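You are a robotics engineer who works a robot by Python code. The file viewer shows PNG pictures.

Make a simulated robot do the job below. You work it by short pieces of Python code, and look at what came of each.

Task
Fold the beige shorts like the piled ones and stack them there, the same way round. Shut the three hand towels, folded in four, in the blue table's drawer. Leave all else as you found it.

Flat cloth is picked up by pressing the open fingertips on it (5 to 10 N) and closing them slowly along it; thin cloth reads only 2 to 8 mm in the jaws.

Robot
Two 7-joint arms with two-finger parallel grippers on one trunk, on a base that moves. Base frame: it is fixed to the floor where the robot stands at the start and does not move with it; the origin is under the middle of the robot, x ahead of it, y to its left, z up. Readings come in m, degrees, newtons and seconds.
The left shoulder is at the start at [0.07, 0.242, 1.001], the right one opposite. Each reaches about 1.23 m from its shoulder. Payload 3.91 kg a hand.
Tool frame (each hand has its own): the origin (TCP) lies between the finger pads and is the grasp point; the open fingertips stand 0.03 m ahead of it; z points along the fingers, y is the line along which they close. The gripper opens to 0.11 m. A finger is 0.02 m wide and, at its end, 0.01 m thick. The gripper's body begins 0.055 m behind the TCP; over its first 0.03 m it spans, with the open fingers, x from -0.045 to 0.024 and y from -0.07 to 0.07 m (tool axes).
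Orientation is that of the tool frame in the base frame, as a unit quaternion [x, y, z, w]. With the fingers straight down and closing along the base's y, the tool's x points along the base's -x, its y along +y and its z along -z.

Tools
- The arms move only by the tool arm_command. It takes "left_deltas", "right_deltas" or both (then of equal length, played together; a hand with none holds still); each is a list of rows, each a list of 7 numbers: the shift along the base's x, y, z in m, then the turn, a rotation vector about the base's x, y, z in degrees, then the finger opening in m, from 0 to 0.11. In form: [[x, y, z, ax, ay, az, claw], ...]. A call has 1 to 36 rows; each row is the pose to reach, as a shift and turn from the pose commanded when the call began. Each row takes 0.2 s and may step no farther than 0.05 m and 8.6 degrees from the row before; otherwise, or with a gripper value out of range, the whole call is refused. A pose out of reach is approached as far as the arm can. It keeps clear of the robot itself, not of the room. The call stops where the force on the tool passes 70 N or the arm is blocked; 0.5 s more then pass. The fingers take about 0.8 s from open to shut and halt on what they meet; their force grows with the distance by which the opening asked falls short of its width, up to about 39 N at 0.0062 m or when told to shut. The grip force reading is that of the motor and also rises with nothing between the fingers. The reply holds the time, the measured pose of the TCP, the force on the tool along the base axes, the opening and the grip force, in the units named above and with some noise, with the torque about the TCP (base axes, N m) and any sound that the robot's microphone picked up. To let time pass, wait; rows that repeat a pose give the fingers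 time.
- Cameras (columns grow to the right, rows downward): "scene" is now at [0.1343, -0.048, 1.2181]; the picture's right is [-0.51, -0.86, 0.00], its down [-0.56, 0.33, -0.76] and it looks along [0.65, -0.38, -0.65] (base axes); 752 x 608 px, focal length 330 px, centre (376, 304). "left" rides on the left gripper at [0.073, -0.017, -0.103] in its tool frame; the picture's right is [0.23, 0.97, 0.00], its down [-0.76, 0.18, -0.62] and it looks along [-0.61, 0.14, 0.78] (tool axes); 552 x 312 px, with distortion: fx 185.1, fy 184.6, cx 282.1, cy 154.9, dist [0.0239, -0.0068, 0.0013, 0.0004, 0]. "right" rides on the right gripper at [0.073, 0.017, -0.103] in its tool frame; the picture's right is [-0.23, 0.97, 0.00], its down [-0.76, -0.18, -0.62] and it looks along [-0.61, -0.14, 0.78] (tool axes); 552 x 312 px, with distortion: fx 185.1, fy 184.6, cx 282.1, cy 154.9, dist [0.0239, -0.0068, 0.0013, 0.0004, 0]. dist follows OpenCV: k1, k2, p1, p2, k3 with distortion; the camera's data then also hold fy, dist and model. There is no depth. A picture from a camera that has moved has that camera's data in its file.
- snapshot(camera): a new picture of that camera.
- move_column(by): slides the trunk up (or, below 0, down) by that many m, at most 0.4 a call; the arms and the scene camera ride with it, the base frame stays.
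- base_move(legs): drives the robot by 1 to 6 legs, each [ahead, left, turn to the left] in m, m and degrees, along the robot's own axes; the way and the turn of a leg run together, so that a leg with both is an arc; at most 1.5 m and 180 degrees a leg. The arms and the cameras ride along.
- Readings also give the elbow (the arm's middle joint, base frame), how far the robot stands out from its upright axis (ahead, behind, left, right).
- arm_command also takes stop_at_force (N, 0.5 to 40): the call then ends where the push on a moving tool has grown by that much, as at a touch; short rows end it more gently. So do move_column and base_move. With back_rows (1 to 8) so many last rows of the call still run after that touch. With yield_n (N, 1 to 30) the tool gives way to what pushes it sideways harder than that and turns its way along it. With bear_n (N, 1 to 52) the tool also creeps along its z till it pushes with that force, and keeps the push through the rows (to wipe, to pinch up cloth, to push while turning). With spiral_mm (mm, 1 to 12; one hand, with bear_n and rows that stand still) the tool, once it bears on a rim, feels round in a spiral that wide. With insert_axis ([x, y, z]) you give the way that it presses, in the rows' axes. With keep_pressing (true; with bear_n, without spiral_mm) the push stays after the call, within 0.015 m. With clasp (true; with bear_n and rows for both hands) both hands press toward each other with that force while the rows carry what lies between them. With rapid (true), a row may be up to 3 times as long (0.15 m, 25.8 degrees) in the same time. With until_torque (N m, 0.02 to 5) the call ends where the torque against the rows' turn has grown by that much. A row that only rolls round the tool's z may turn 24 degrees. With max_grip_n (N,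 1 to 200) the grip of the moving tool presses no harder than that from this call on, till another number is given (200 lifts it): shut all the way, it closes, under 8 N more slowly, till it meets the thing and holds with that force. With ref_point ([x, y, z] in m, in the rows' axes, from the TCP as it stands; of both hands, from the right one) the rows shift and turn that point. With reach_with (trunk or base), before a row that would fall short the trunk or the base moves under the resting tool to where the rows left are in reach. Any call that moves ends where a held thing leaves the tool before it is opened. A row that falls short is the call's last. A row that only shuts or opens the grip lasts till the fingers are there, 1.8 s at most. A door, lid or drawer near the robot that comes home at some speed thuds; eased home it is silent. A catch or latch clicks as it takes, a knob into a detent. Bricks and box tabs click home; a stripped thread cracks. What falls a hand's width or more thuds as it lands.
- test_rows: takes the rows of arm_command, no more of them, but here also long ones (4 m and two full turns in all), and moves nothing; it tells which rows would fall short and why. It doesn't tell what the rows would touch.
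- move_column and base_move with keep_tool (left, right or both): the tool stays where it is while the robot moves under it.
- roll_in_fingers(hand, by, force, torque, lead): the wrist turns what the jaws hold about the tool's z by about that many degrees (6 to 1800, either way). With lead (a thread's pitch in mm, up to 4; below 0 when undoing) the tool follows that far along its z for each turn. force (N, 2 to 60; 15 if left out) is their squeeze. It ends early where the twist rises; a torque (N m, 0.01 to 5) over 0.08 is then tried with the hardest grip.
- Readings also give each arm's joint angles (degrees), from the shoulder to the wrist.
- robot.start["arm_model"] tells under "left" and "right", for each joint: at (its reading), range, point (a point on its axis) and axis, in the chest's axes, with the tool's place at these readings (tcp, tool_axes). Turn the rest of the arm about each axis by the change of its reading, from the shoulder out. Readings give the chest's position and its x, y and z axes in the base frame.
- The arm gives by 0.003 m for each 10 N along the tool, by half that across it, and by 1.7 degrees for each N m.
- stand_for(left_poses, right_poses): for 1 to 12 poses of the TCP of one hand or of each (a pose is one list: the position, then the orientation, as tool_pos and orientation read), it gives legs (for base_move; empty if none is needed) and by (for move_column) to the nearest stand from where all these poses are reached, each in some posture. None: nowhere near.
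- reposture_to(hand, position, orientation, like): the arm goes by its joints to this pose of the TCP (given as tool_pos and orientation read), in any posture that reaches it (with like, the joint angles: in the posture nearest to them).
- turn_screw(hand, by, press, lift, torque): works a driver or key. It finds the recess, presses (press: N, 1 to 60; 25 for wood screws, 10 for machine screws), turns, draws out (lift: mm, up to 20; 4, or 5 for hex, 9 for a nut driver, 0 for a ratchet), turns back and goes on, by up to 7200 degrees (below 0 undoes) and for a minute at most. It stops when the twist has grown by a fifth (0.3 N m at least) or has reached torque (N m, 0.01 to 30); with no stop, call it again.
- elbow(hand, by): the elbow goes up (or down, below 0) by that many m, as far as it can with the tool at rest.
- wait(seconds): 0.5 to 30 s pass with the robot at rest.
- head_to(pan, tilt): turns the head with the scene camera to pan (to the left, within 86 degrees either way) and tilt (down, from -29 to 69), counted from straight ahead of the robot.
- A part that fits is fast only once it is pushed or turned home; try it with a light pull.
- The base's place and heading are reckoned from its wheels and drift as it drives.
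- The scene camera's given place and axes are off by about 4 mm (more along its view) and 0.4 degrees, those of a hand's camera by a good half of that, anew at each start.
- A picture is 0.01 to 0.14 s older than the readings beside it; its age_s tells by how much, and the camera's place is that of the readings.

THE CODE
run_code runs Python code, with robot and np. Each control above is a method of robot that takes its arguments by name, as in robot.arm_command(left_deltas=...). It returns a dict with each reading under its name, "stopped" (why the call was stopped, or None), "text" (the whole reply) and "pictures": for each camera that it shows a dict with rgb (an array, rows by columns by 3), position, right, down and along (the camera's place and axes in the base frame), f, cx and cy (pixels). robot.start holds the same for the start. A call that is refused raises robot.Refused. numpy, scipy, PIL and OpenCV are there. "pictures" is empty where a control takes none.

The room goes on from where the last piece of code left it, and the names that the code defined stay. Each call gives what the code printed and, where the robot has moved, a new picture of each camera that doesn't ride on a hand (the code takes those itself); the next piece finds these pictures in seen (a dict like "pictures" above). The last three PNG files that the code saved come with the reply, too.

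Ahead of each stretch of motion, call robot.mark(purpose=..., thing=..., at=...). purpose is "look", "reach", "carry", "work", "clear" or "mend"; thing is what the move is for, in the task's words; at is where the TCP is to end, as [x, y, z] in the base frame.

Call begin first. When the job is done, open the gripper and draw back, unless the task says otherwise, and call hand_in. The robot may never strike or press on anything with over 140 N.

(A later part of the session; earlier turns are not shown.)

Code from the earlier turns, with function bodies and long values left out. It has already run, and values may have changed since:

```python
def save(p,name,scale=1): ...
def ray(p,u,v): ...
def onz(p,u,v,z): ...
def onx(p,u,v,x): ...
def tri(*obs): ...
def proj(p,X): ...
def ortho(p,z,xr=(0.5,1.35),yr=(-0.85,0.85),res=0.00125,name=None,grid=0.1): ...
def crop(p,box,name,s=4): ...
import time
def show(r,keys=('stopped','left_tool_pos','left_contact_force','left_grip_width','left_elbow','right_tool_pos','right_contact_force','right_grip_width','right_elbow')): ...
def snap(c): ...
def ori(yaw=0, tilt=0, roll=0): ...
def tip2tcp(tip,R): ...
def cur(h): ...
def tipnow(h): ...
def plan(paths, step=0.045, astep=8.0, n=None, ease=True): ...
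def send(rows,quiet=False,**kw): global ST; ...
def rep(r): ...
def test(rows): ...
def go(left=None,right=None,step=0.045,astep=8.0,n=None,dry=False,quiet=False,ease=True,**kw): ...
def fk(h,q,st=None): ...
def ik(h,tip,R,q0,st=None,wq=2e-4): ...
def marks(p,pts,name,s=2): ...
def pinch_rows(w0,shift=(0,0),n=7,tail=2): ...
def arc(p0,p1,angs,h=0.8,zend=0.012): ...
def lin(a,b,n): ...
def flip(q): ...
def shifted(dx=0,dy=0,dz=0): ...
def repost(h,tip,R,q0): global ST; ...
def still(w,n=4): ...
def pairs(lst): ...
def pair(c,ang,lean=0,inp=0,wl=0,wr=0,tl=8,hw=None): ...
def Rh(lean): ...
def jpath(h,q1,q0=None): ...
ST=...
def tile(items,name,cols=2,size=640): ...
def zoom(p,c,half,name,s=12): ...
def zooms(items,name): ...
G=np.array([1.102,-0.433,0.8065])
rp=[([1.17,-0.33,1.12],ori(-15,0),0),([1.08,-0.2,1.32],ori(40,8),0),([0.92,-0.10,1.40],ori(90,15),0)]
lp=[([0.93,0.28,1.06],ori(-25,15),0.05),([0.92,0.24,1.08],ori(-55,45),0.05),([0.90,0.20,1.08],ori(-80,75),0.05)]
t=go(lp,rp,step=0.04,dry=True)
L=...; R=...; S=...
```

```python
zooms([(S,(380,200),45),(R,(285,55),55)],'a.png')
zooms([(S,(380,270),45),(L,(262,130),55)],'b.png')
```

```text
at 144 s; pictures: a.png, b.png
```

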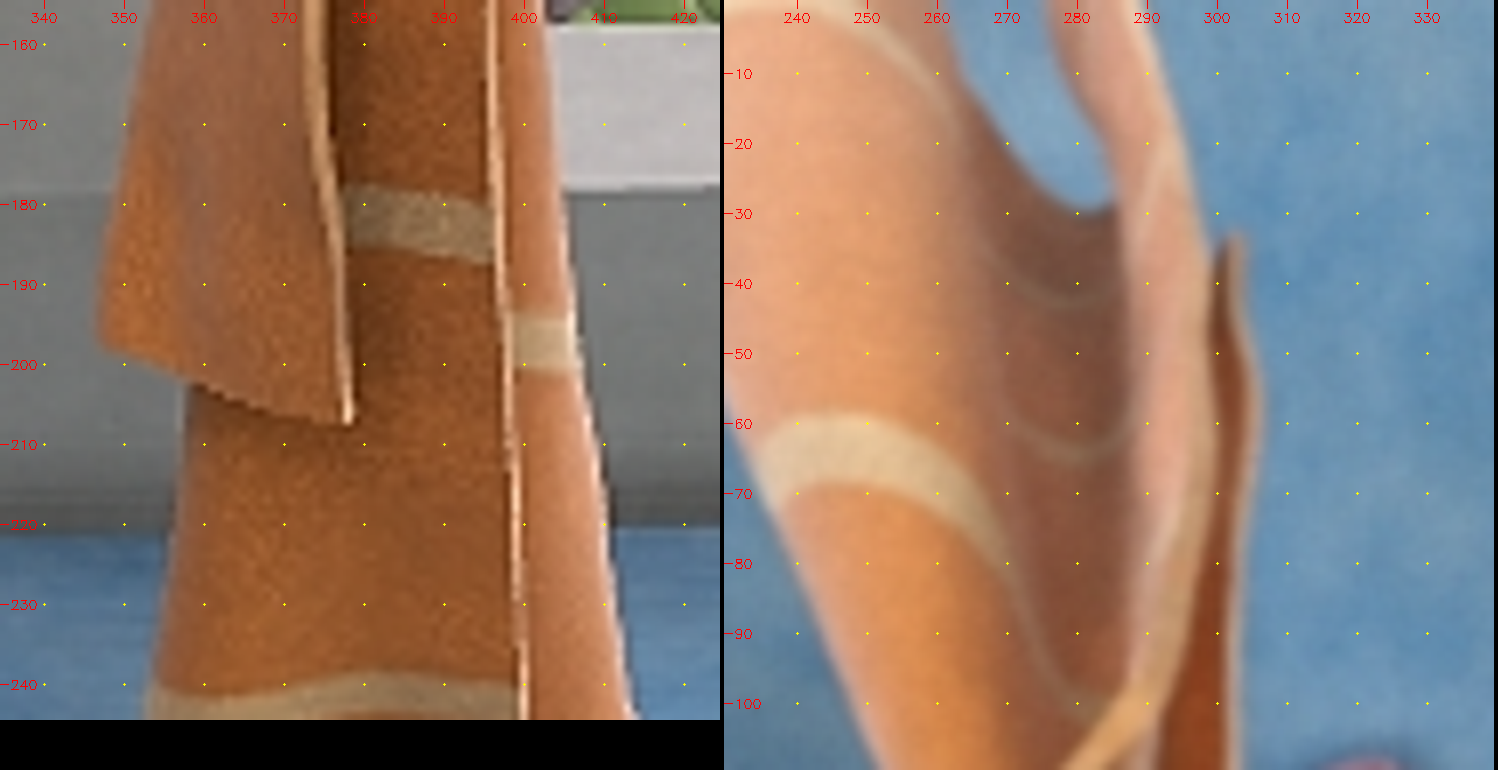

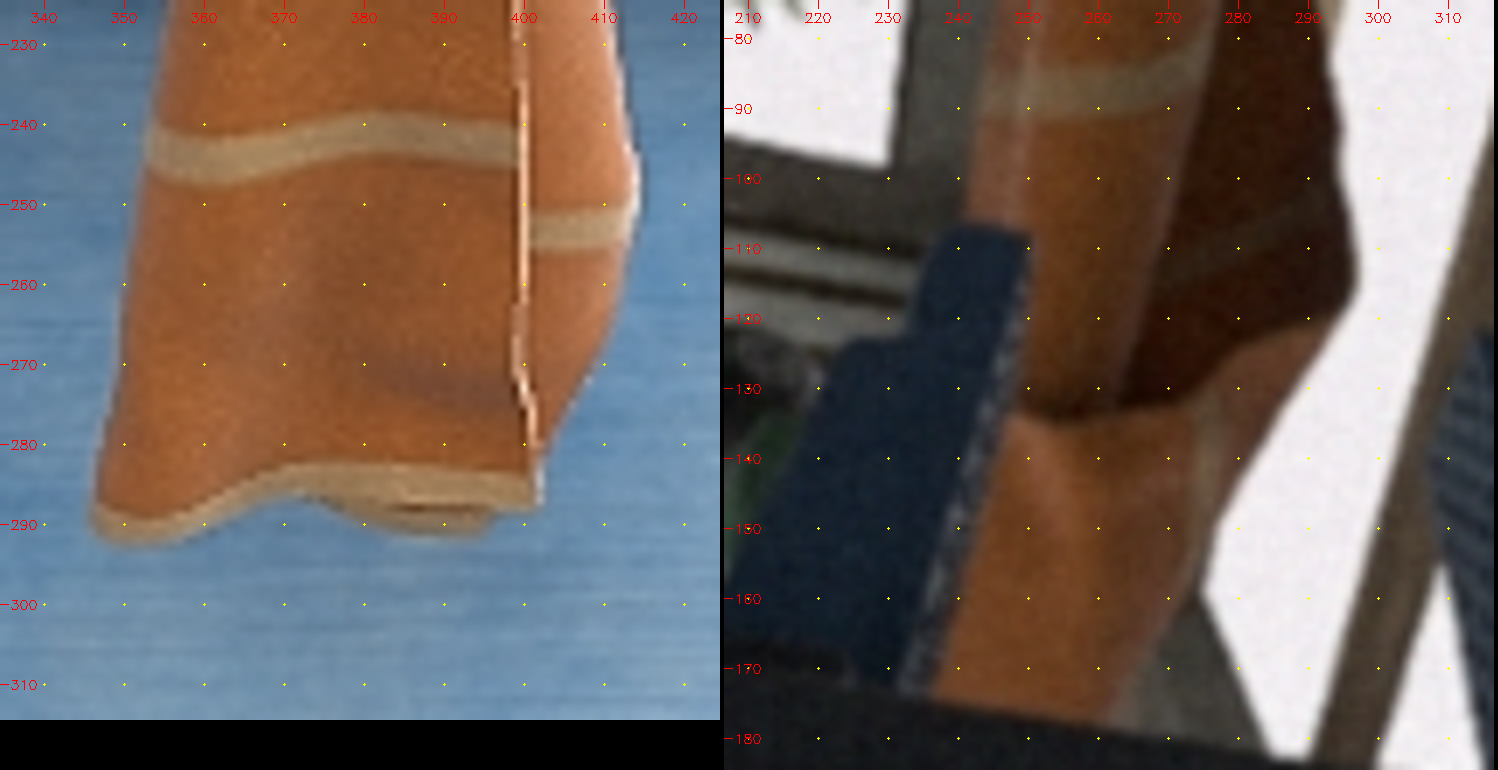

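```python
print('B',tri((S,378.3,207.5),(R,302.5,33)))
def onplane(p,u,v,P0,n):
    o,d=ray(p,u,v);n=np.array(n,float);return (o+d*((np.array(P0)-o)@n)/(d@n)).round(4)
def epi(p1,uv1,p2,ds):
    o,d=ray(p1,*uv1)
    for s in ds: X=o+d*s;print('   ',X.round(3),proj(p2,X).round(1))
print('left fold');epi(S,(347,197),L,np.arange(0.58,0.70,0.015))
print('edge AD at stripe');epi(S,(397,184),R,np.arange(0.58,0.70,0.015))
print('D');epi(S,(402,287.5),R,np.arange(0.74,0.88,0.02))
```

```text
B (array([ 0.8783, -0.0757,  1.1719]), [0.0014, 0.0014])
left fold
    [ 0.875 -0.025  1.193] [232.6 143.6]
    [ 0.887 -0.023  1.186] [239.5 141.2]
    [ 0.9   -0.022  1.178] [246.4 138.8]
    [ 0.913 -0.021  1.17 ] [253.2 136.5]
    [ 0.926 -0.019  1.163] [260.1 134.1]
    [ 0.939 -0.018  1.155] [267.  131.7]
    [ 0.952 -0.017  1.148] [273.9 129.3]
    [ 0.965 -0.016  1.14 ] [280.8 126.9]
edge AD at stripe
    [ 0.886 -0.108  1.211] [297.6  18.9]
    [ 0.899 -0.108  1.204] [287.6  19. ]
    [ 0.912 -0.109  1.196] [278.   19.1]
    [ 0.925 -0.11   1.189] [268.7  19.1]
    [ 0.938 -0.111  1.182] [259.9  19.2]
    [ 0.952 -0.112  1.175] [251.4  19.2]
    [ 0.965 -0.113  1.168] [243.2  19.3]
    [ 0.978 -0.114  1.161] [235.2  19.3]
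D
    [ 0.893 -0.132  0.96 ] [279.2 -38. ]
    [ 0.907 -0.133  0.945] [272.3 -38.1]
    [ 0.921 -0.135  0.931] [265.6 -38.2]
    [ 0.935 -0.136  0.917] [259.3 -38.3]
    [ 0.949 -0.138  0.903] [253.2 -38.4]
    [ 0.963 -0.139  0.888] [247.4 -38.6]
    [ 0.977 -0.141  0.874] [241.9 -38.7]
    [ 0.99  -0.143  0.86 ] [236.5 -38.8]
at 144 s; pictures: none, as the robot has not moved
```

```python
robot.mark(purpose='reach',thing='hand towels',at=[0.98,-0.05,1.16])
ST=robot.base_move(legs=[[-0.02,-0.07,0]]);rep(ST);print(ST['robot x, y, heading'])
rp=[([0.94,-0.14,1.39],ori(35,15),0),([0.97,-0.10,1.38],ori(-20,15),0)]
lp=[([0.89,0.07,1.13],ori(-55,78),0.04),([0.915,-0.005,1.165],ori(-35,80),0.032)]
t=go(lp,rp,step=0.04,astep=7,dry=True)
if 'every row' in t['text']:
    r=go(lp,rp,step=0.04,astep=7);print(ST['left_joint angles'],ST['right_joint angles'])
    S=snap('scene');L=snap('left');R=snap('right')
    crop(S,(230,20,450,320),'c.png',4);save(L,'a.png',2);save(R,'b.png',2)
```

```text
t145.8 stop=None
  l tip [0.8791, 0.126, 1.0818] F [0.8, 2.5, -2.8] w 0.0500 g 0 el [0.418, 0.612, 1.197]
  r tip [0.8988, -0.1745, 1.4003] F [0.8, 0.2, -0.5] w 0.0064 g 13 el [0.751, -0.65, 1.379]
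[0.211, -0.1504, -0.0]
16 rows
TEST every row is in reach
t152.4 stop=None
  l tip [0.9162, -0.0029, 1.1644] F [0.2, 3.9, -1.2] w 0.0310 g 0 el [0.491, 0.504, 0.995]
  r tip [0.9702, -0.0983, 1.3797] F [0.2, 0.0, -0.8] w 0.0064 g 13 el [0.759, -0.549, 1.491]
   ["left joints allow a turn about the tool's z of: [300.0, -180.0]", "right joints allow a turn about the tool's z of: [80.0, -260.0]"]
[31.0, 51.3, -31.8, 137.1, 29.4, -45.6, 35.9] [113.5, 21.0, -85.3, 94.6, 97.7, -102.2, 93.5]
at 152 s; pictures: scene, c.png, a.png, b.png
```

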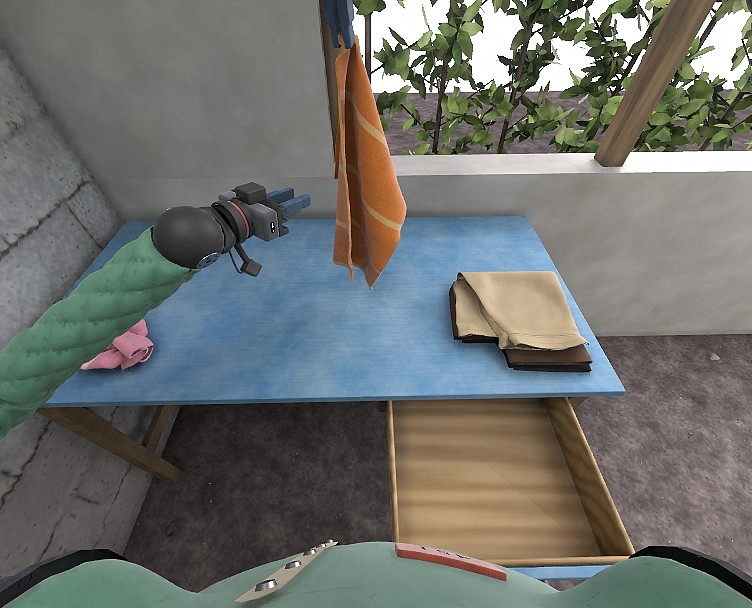

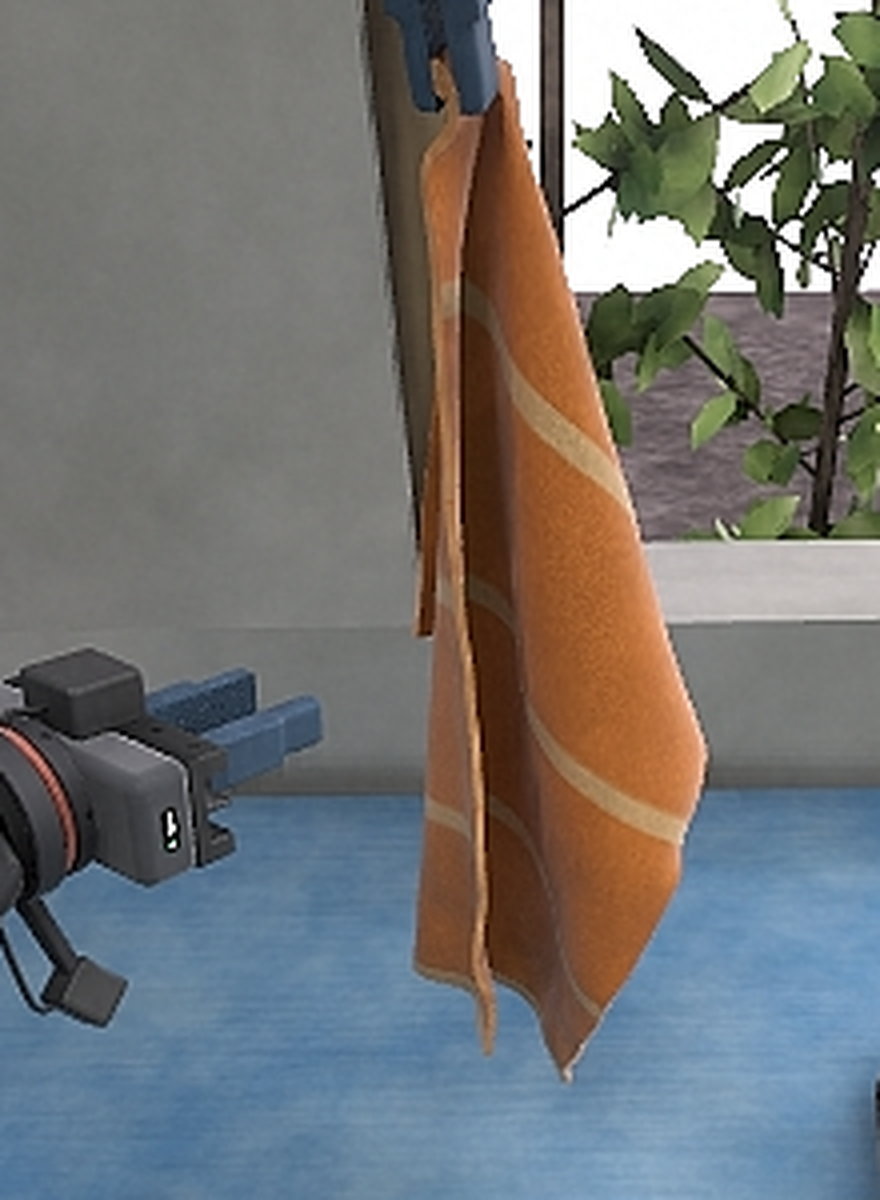

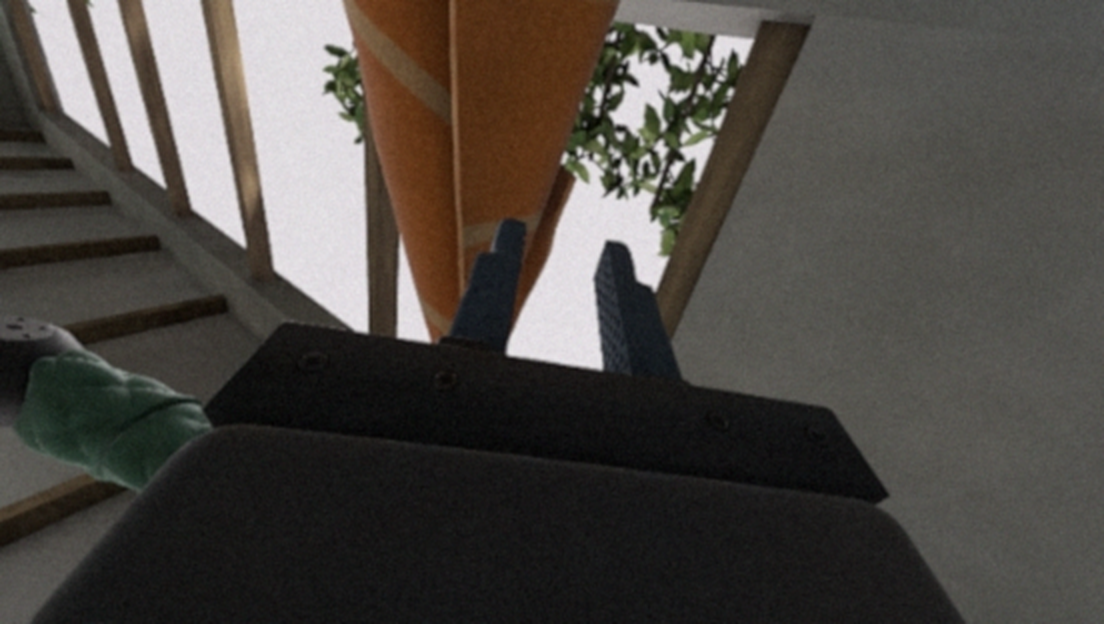

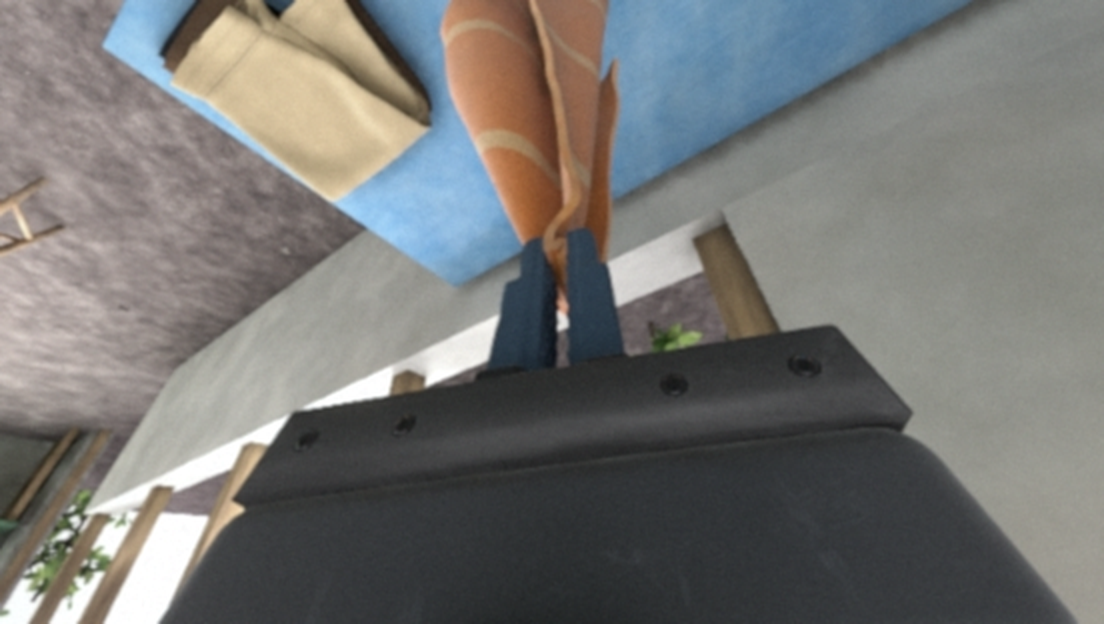

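```python
zooms([(S,(338,165),30),(L,(275,100),37)],'a.png')
zooms([(R,(295,45),37),(S,(345,270),37)],'b.png')
```

```text
at 152 s; pictures: a.png, b.png
```

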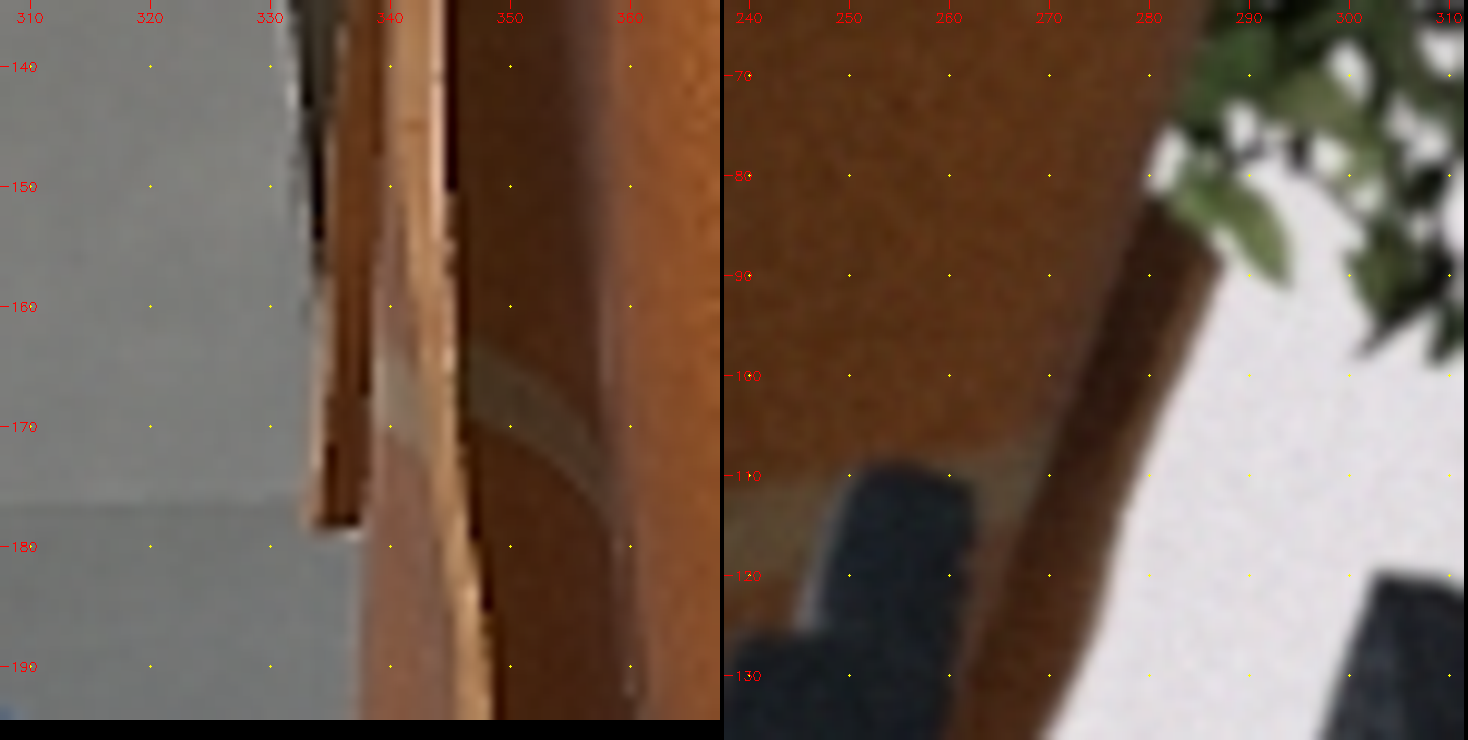

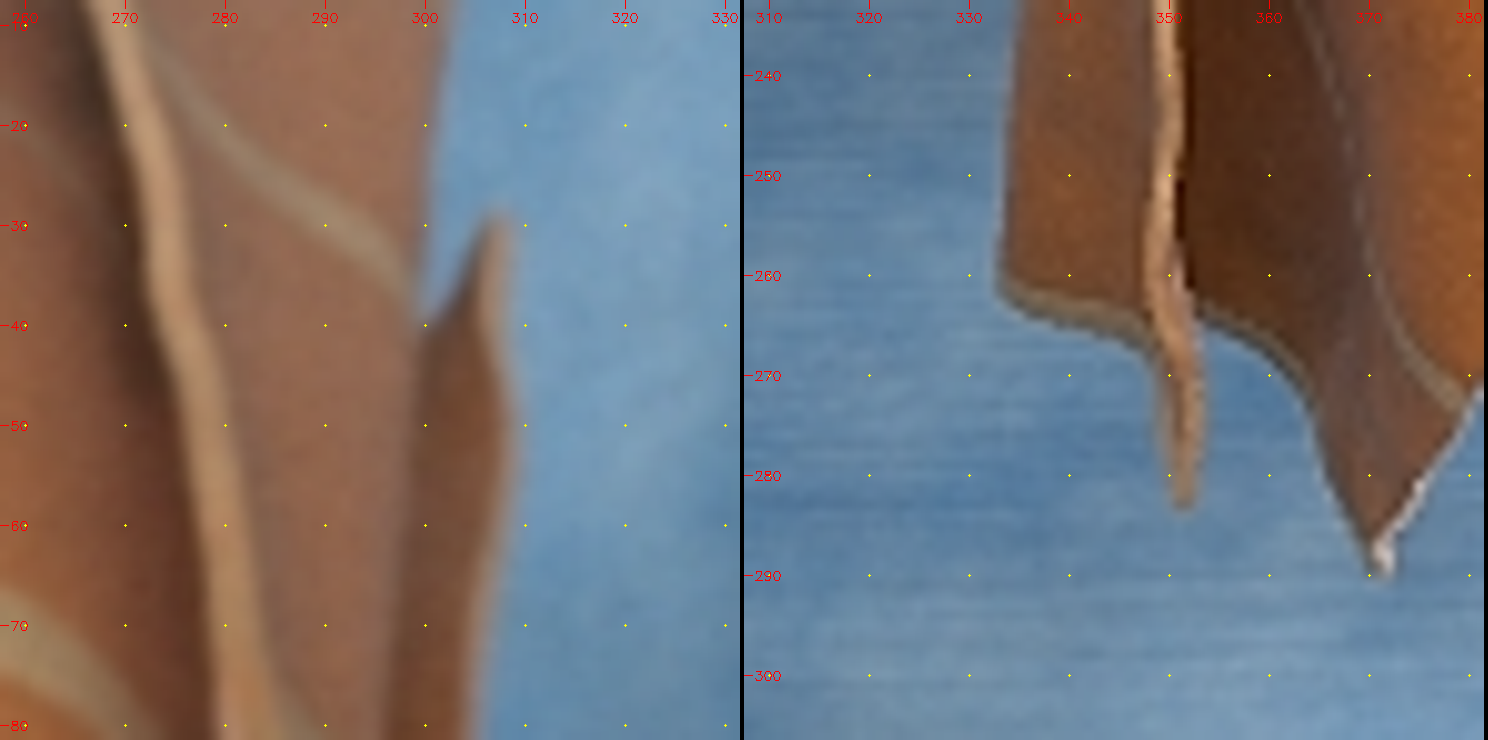

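```python
print('B',tri((S,333.5,178.5),(R,307.5,29),(L,287,88.5)))
print('edge at stripe',tri((S,345,173),(R,271,10),(L,232,118)))
print('main left silhouette');
for p,uv in [(S,(338,175)),(R,(299,38)),(L,(281,80))]:
    print(onz(p,*uv,1.15).round(3),p['position'])
print('D',[onx(S,351.5,283.5,x).round(3) for x in (0.93,0.95,0.97)])
print('C',[onx(S,371,290,x).round(3) for x in (0.93,0.95,0.97)])
```

```text
B (array([ 1.0076, -0.0569,  1.1493]), [0.0043, 0.0037, 0.002])
edge at stripe (array([ 0.9462, -0.0865,  1.1915]), [0.0028, 0.0025, 0.0018])
main left silhouette
[ 1.014 -0.063  1.15 ] [ 0.357  -0.145   1.4872]
[ 1.013 -0.078  1.15 ] [ 0.8781 -0.0462  1.4885]
[ 1.056 -0.098  1.15 ] [0.7888 0.0654 1.1158]
D [array([ 0.93 , -0.083,  0.914]), array([ 0.95 , -0.081,  0.894]), array([ 0.97 , -0.079,  0.874])]
C [array([ 0.93 , -0.131,  0.892]), array([ 0.95 , -0.13 ,  0.871]), array([ 0.97, -0.13,  0.85])]
at 152 s; pictures: none, as the robot has not moved
```

```python
print(tri((R,307.5,29),(L,287,88.5)),tri((S,333.5,178.5),(L,287,88.5)))
robot.mark(purpose='reach',thing='hand towels',at=[1.0,-0.045,1.167])
r=go(left=[([0.98,-0.028,1.166],ori(-35,80),0.032),([1.027,-0.062,1.160],ori(-35,80),0.032)],step=0.02)
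S=snap('scene');L=snap('left');R=snap('right')
zooms([(S,(335,170),37),(R,(305,45),45)],'c.png');save(L,'a.png',2)
```

```text
(array([ 1.0096, -0.0589,  1.1515]), [0.0012, 0.0012]) (array([ 1.0017, -0.0541,  1.1496]), [0.0012, 0.0012])
t154.3 stop=None
  l tip [1.027, -0.0622, 1.1595] F [-0.1, 3.3, -1.3] w 0.0310 g 0 el [0.584, 0.428, 0.978]
  r tip [0.9704, -0.0981, 1.38] F [0.2, 0.1, -1.0] w 0.0064 g 13 el [0.759, -0.548, 1.492]
   ["left joints allow a turn about the tool's z of: [310.0, -160.0]"]
at 154 s; pictures: scene, c.png, a.png
```

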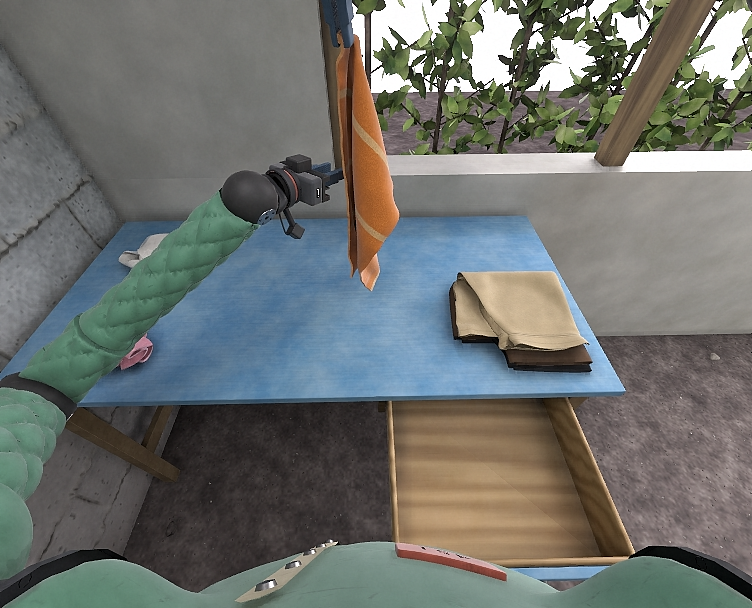

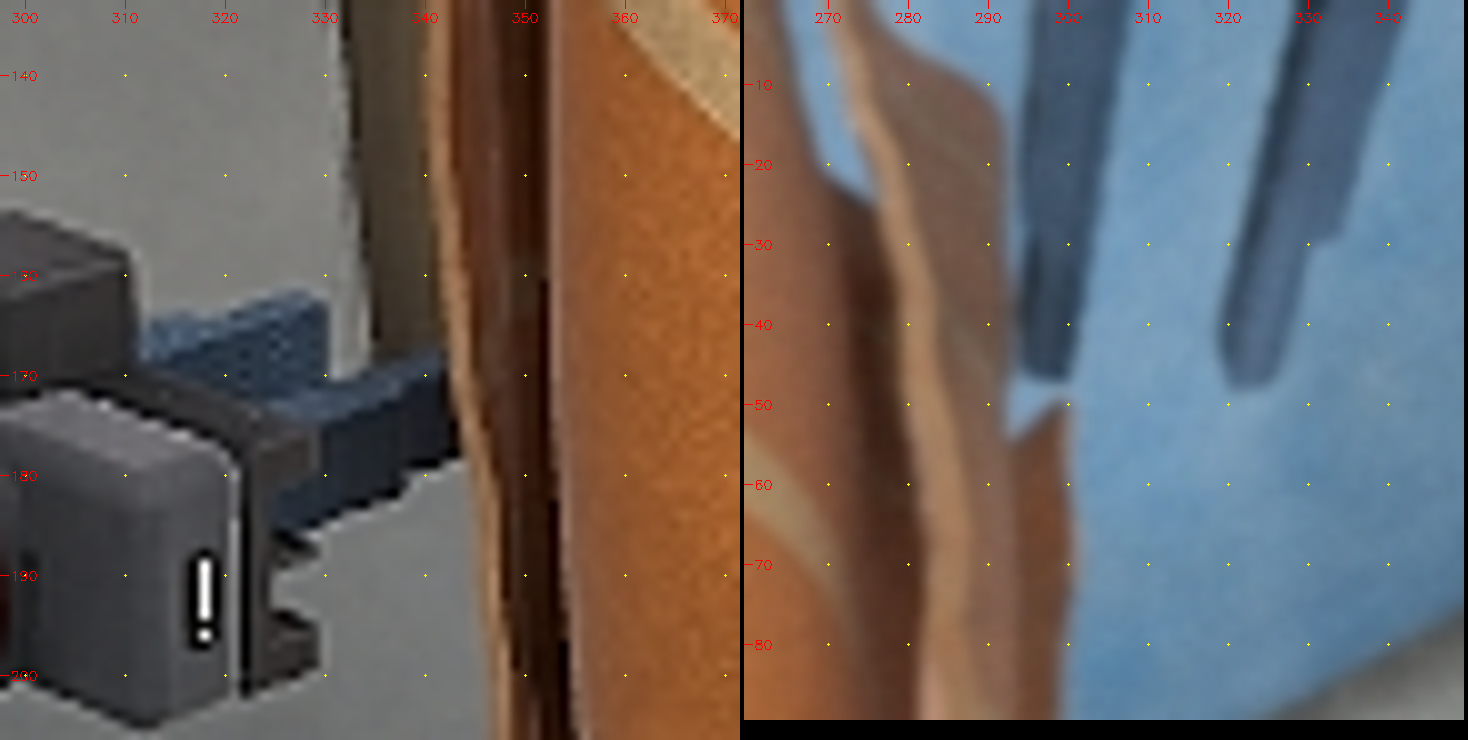

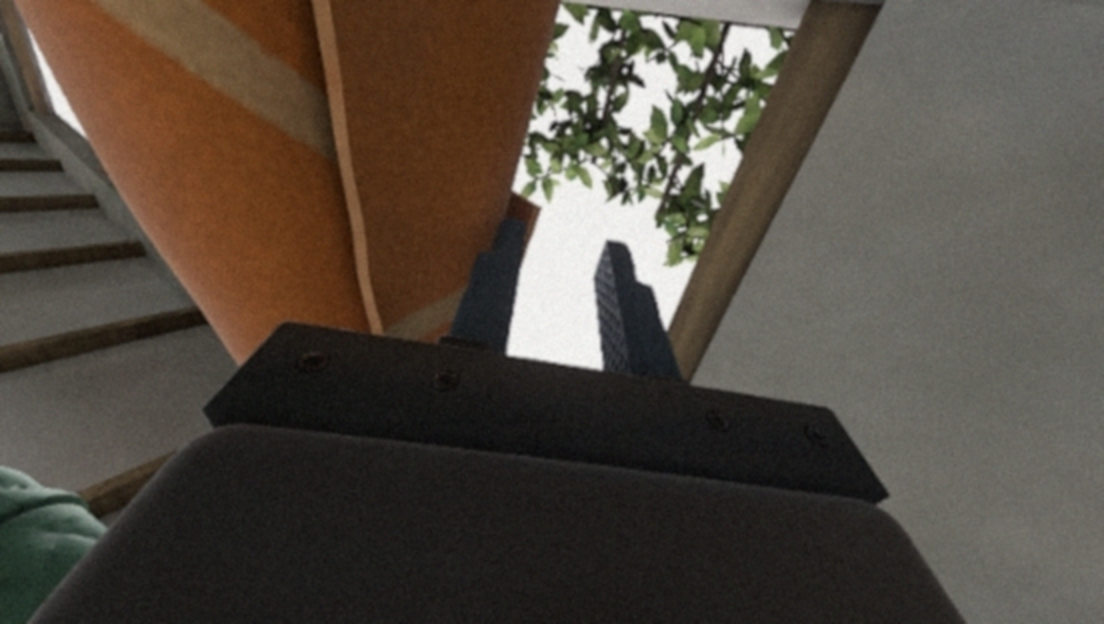

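```python
robot.mark(purpose='mend',thing='hand towels',at=[0.93,-0.08,0.95])
lp=[([0.95,-0.015,1.14],ori(-30,78),0.04),([0.89,-0.03,1.03],ori(-12,72),0.045),([0.885,-0.078,0.955],ori(0,70),0.045)]
rp=[([0.97,-0.098,1.385],ori(-20,15),0),([0.97,-0.098,1.40],ori(-20,15),0),([0.97,-0.098,1.42],ori(-20,15),0)]
t=go(lp,rp,step=0.04,dry=True)
if 'every row' in t['text']:
    r=go(lp,rp,step=0.04);print(ST['left_joint angles'],ST['right_joint angles'])
    S=snap('scene');L=snap('left');R=snap('right')
    c=[0.95,-0.081,0.935]
    zooms([(S,c,37),(L,c,62)],'c.png');save(L,'a.png',2)
```

```text
9 rows
TEST every row is in reach
t156.7 stop=None
  l tip [0.8845, -0.0788, 0.9553] F [0.1, 2.8, 0.0] w 0.0450 g 0 el [0.435, 0.297, 0.802]
  r tip [0.9697, -0.098, 1.4196] F [-0.2, 0.0, -0.7] w 0.0064 g 13 el [0.744, -0.542, 1.528]
   ["left joints allow a turn about the tool's z of: [310.0, -100.0]", "right joints allow a turn about the tool's z of: [80.0, -260.0]"]
[14.5, 24.6, -43.9, 132.3, -24.7, -77.2, 49.7] [118.1, 20.2, -87.6, 91.6, 101.7, -101.4, 91.9]
at 157 s; pictures: scene, c.png, a.png
```

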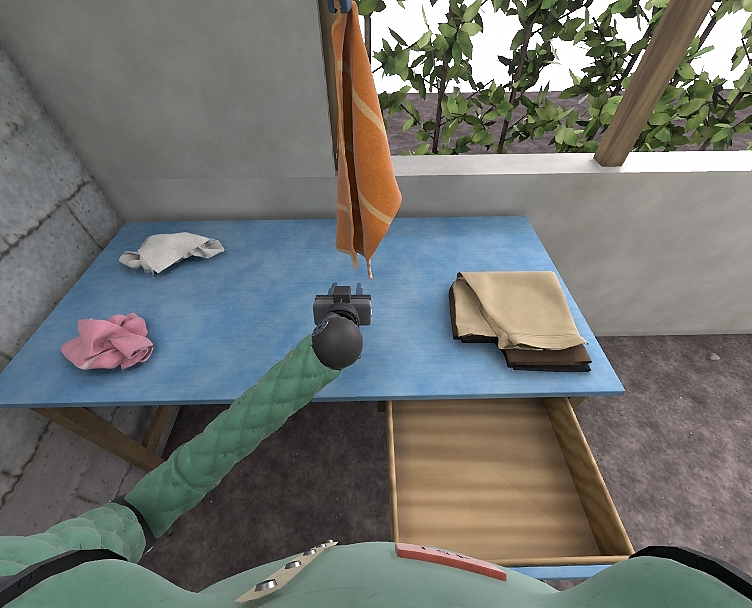

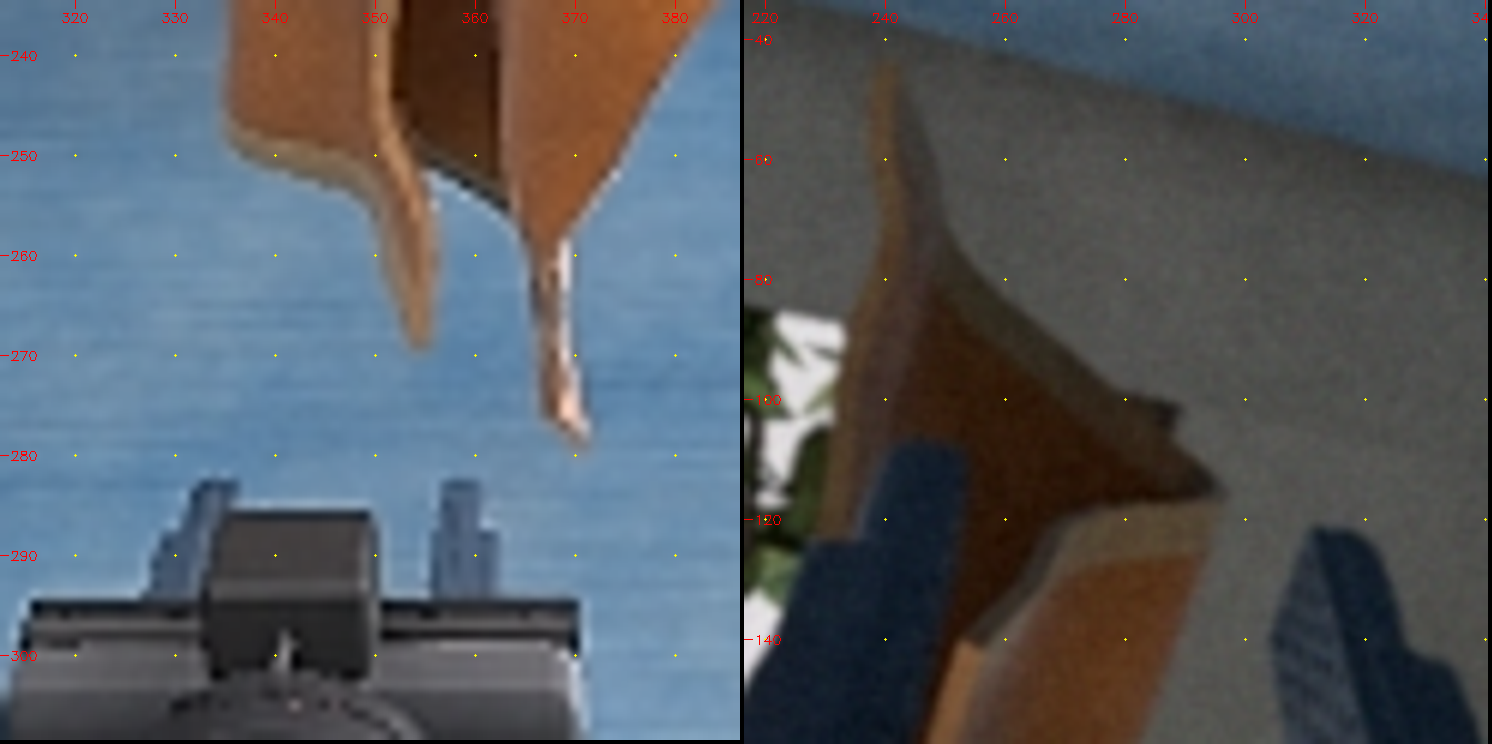

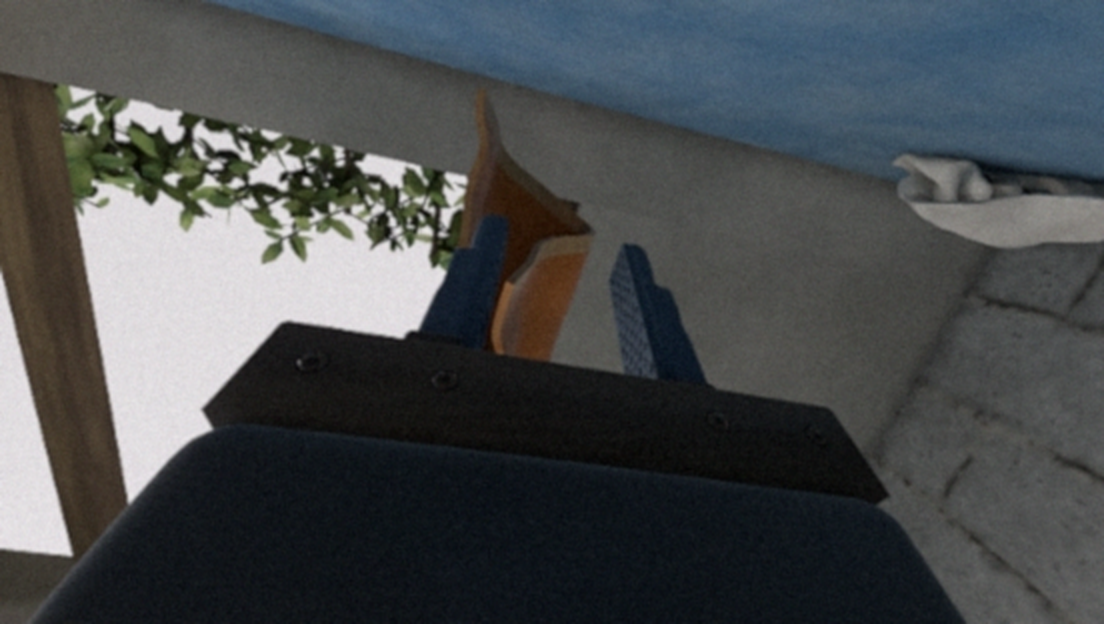

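```python
D,e=tri((S,354.3,269.5),(L,254,141));print('D',D,e)
print('C',tri((S,370.5,279),(L,240,44)))
print('fold',tri((S,335,248),(L,296,116)))
print('bend',tri((S,349,253),(L,270,119)))
```

```text
D [ 0.909  -0.0972  0.9802] [0.0016, 0.0016]
C (array([ 0.969 , -0.1314,  0.8919]), [0.0012, 0.0012])
fold (array([ 1.0129, -0.0434,  0.9585]), [0.0027, 0.0027])
bend (array([ 0.983 , -0.0815,  0.9667]), [0.0031, 0.0031])
at 157 s; pictures: none, as the robot has not moved
```

```python
robot.mark(purpose='reach',thing='hand towels',at=[0.905,-0.097,0.995])
r=go(left=[([0.892,-0.099,0.995],ori(6,70),0.04),([0.933,-0.092,0.985],ori(8,70),0.04)],step=0.02)
L=snap('left');save(L,'a.png',2)
S=snap('scene');zooms([(S,D,30)],'c.png')
```

```text
t158.2 stop=None
  l tip [0.9339, -0.0918, 0.9856] F [0.3, 2.9, 0.6] w 0.0400 g 0 el [0.491, 0.237, 0.801]
  r tip [0.9703, -0.0989, 1.4193] F [0.7, -0.2, -0.1] w 0.0064 g 13 el [0.743, -0.542, 1.529]
   ["left joints allow a turn about the tool's z of: [320.0, -80.0]"]
at 159 s; pictures: scene, a.png, c.png
```

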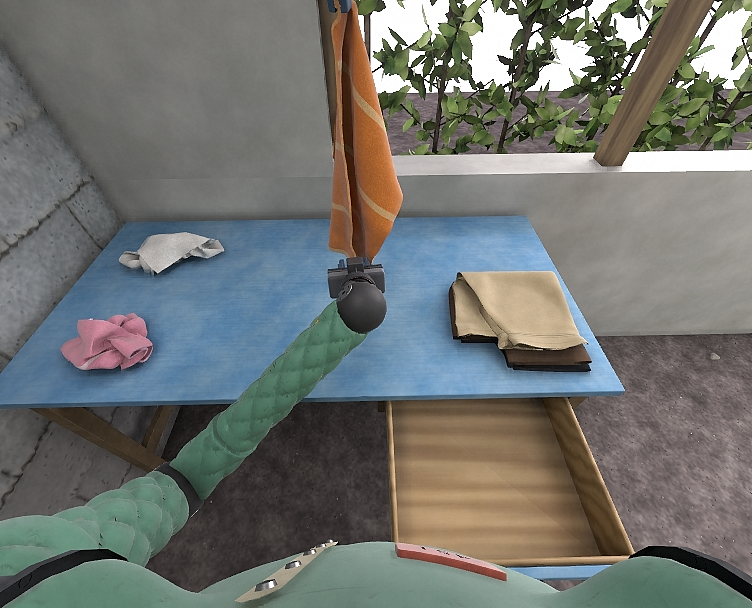

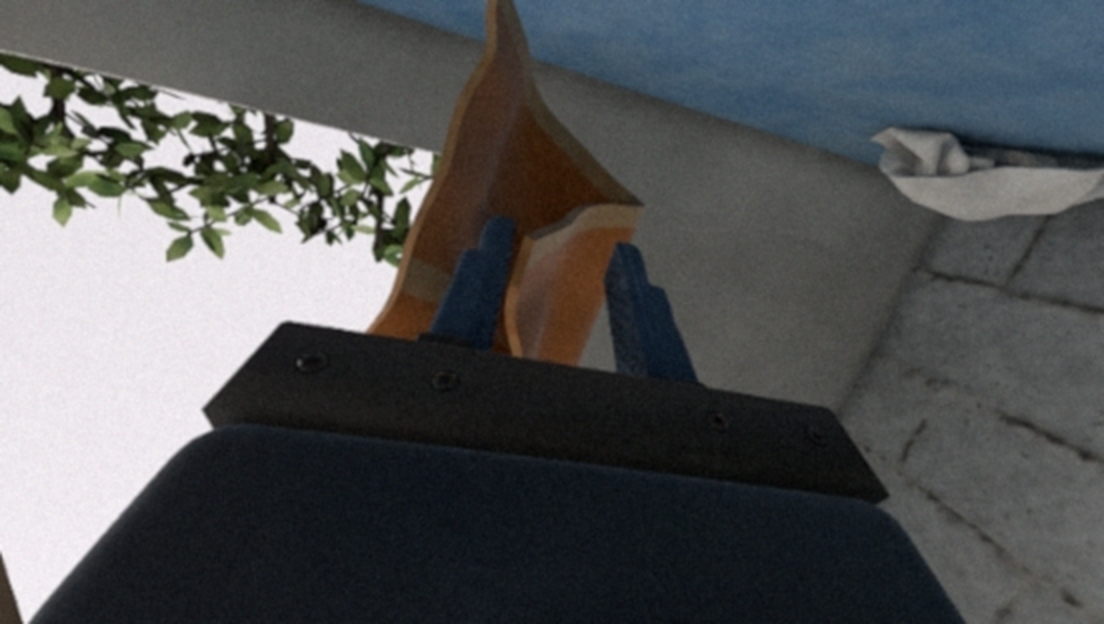

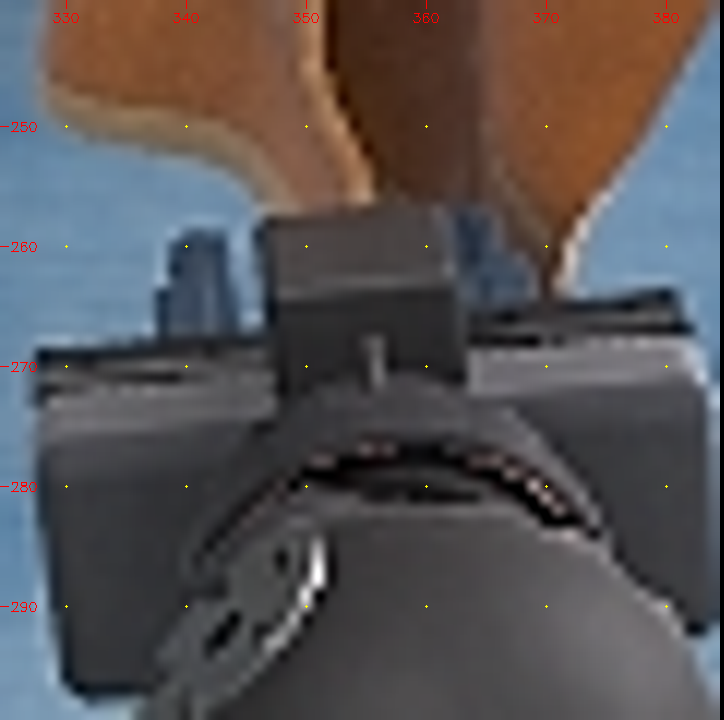

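```python
time.sleep(2.0)
L=snap('left');save(L,'a.png',2)
S=snap('scene');R=snap('right');save(R,'b.png',2)
zooms([(S,(350,250),37),(L,(275,125),45)],'c.png')
p,Rr=cur('left')
for d in (0,0.01,0.02): print(d,[proj(L,p+Rr.apply([x,0,0.03-d])).round(0) for x in (0.01,0,-0.01)])
```

```text
0 [array([284., 114.]), array([281., 125.]), array([279., 135.])]
0.01 [array([284., 120.]), array([281., 131.]), array([278., 142.])]
0.02 [array([284., 127.]), array([281., 139.]), array([278., 149.])]
at 162 s; pictures: a.png, b.png, c.png
```

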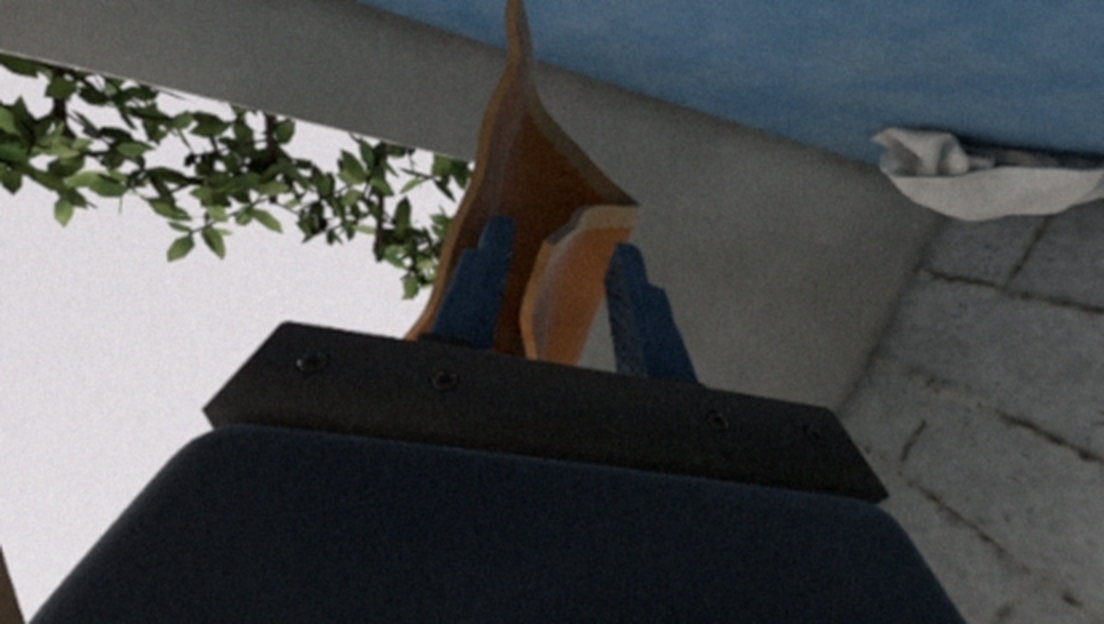

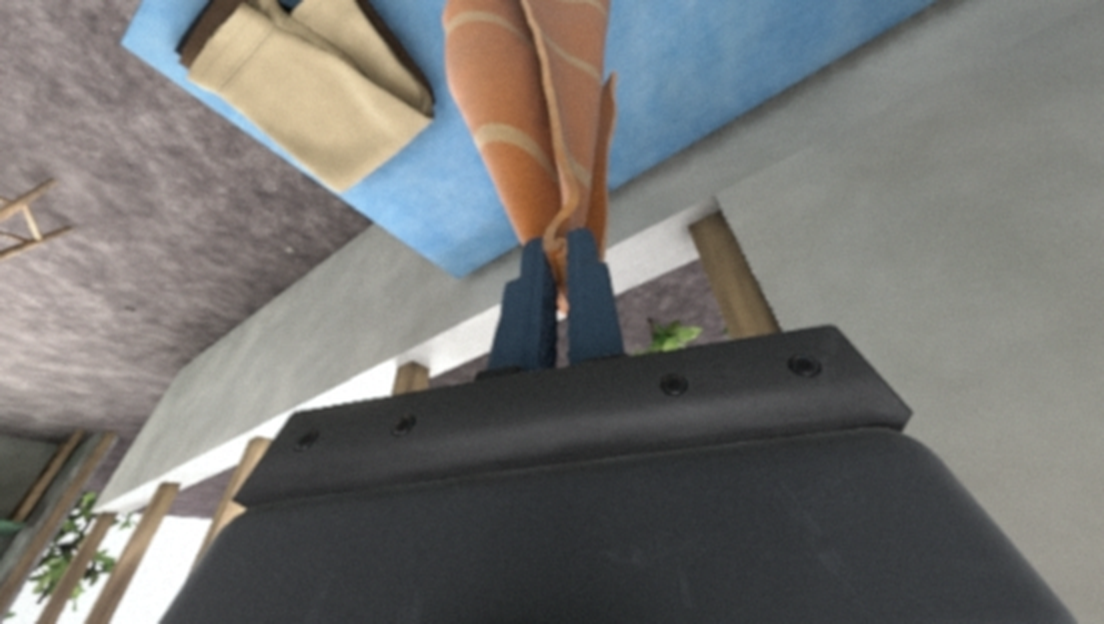

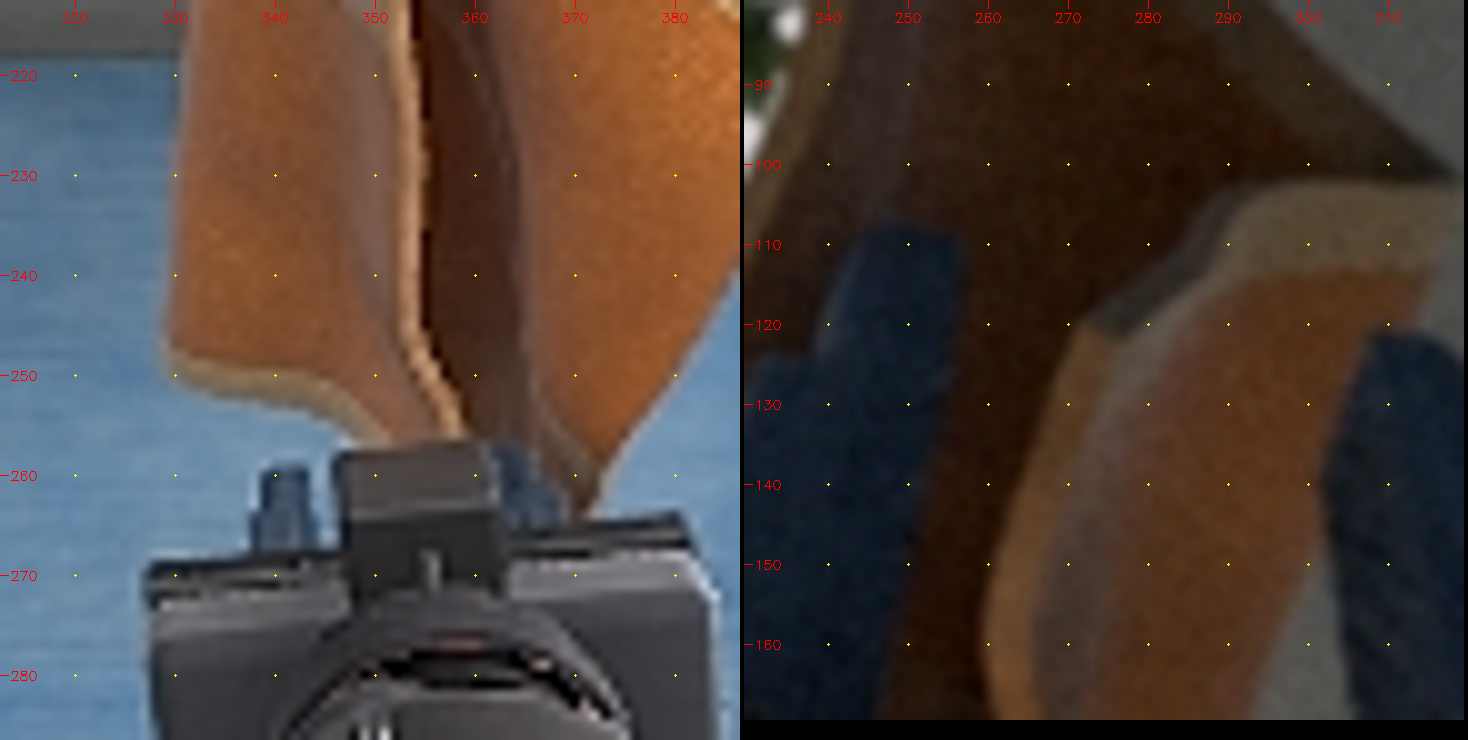

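```python
r=send({'left':still(0.0,1)})
L=snap('left');save(L,'a.png',2)
```

```text
t163.4 stop=None
  l tip [0.9337, -0.0918, 0.9854] F [0.2, 2.8, 0.7] w 0.0031 g 39 el [0.491, 0.236, 0.801]
  r tip [0.9699, -0.0989, 1.4196] F [0.2, 0.2, -0.4] w 0.0064 g 12 el [0.743, -0.542, 1.529]
   ["left joints allow a turn about the tool's z of: [320.0, -80.0]"]
at 163 s; pictures: scene, a.png
```

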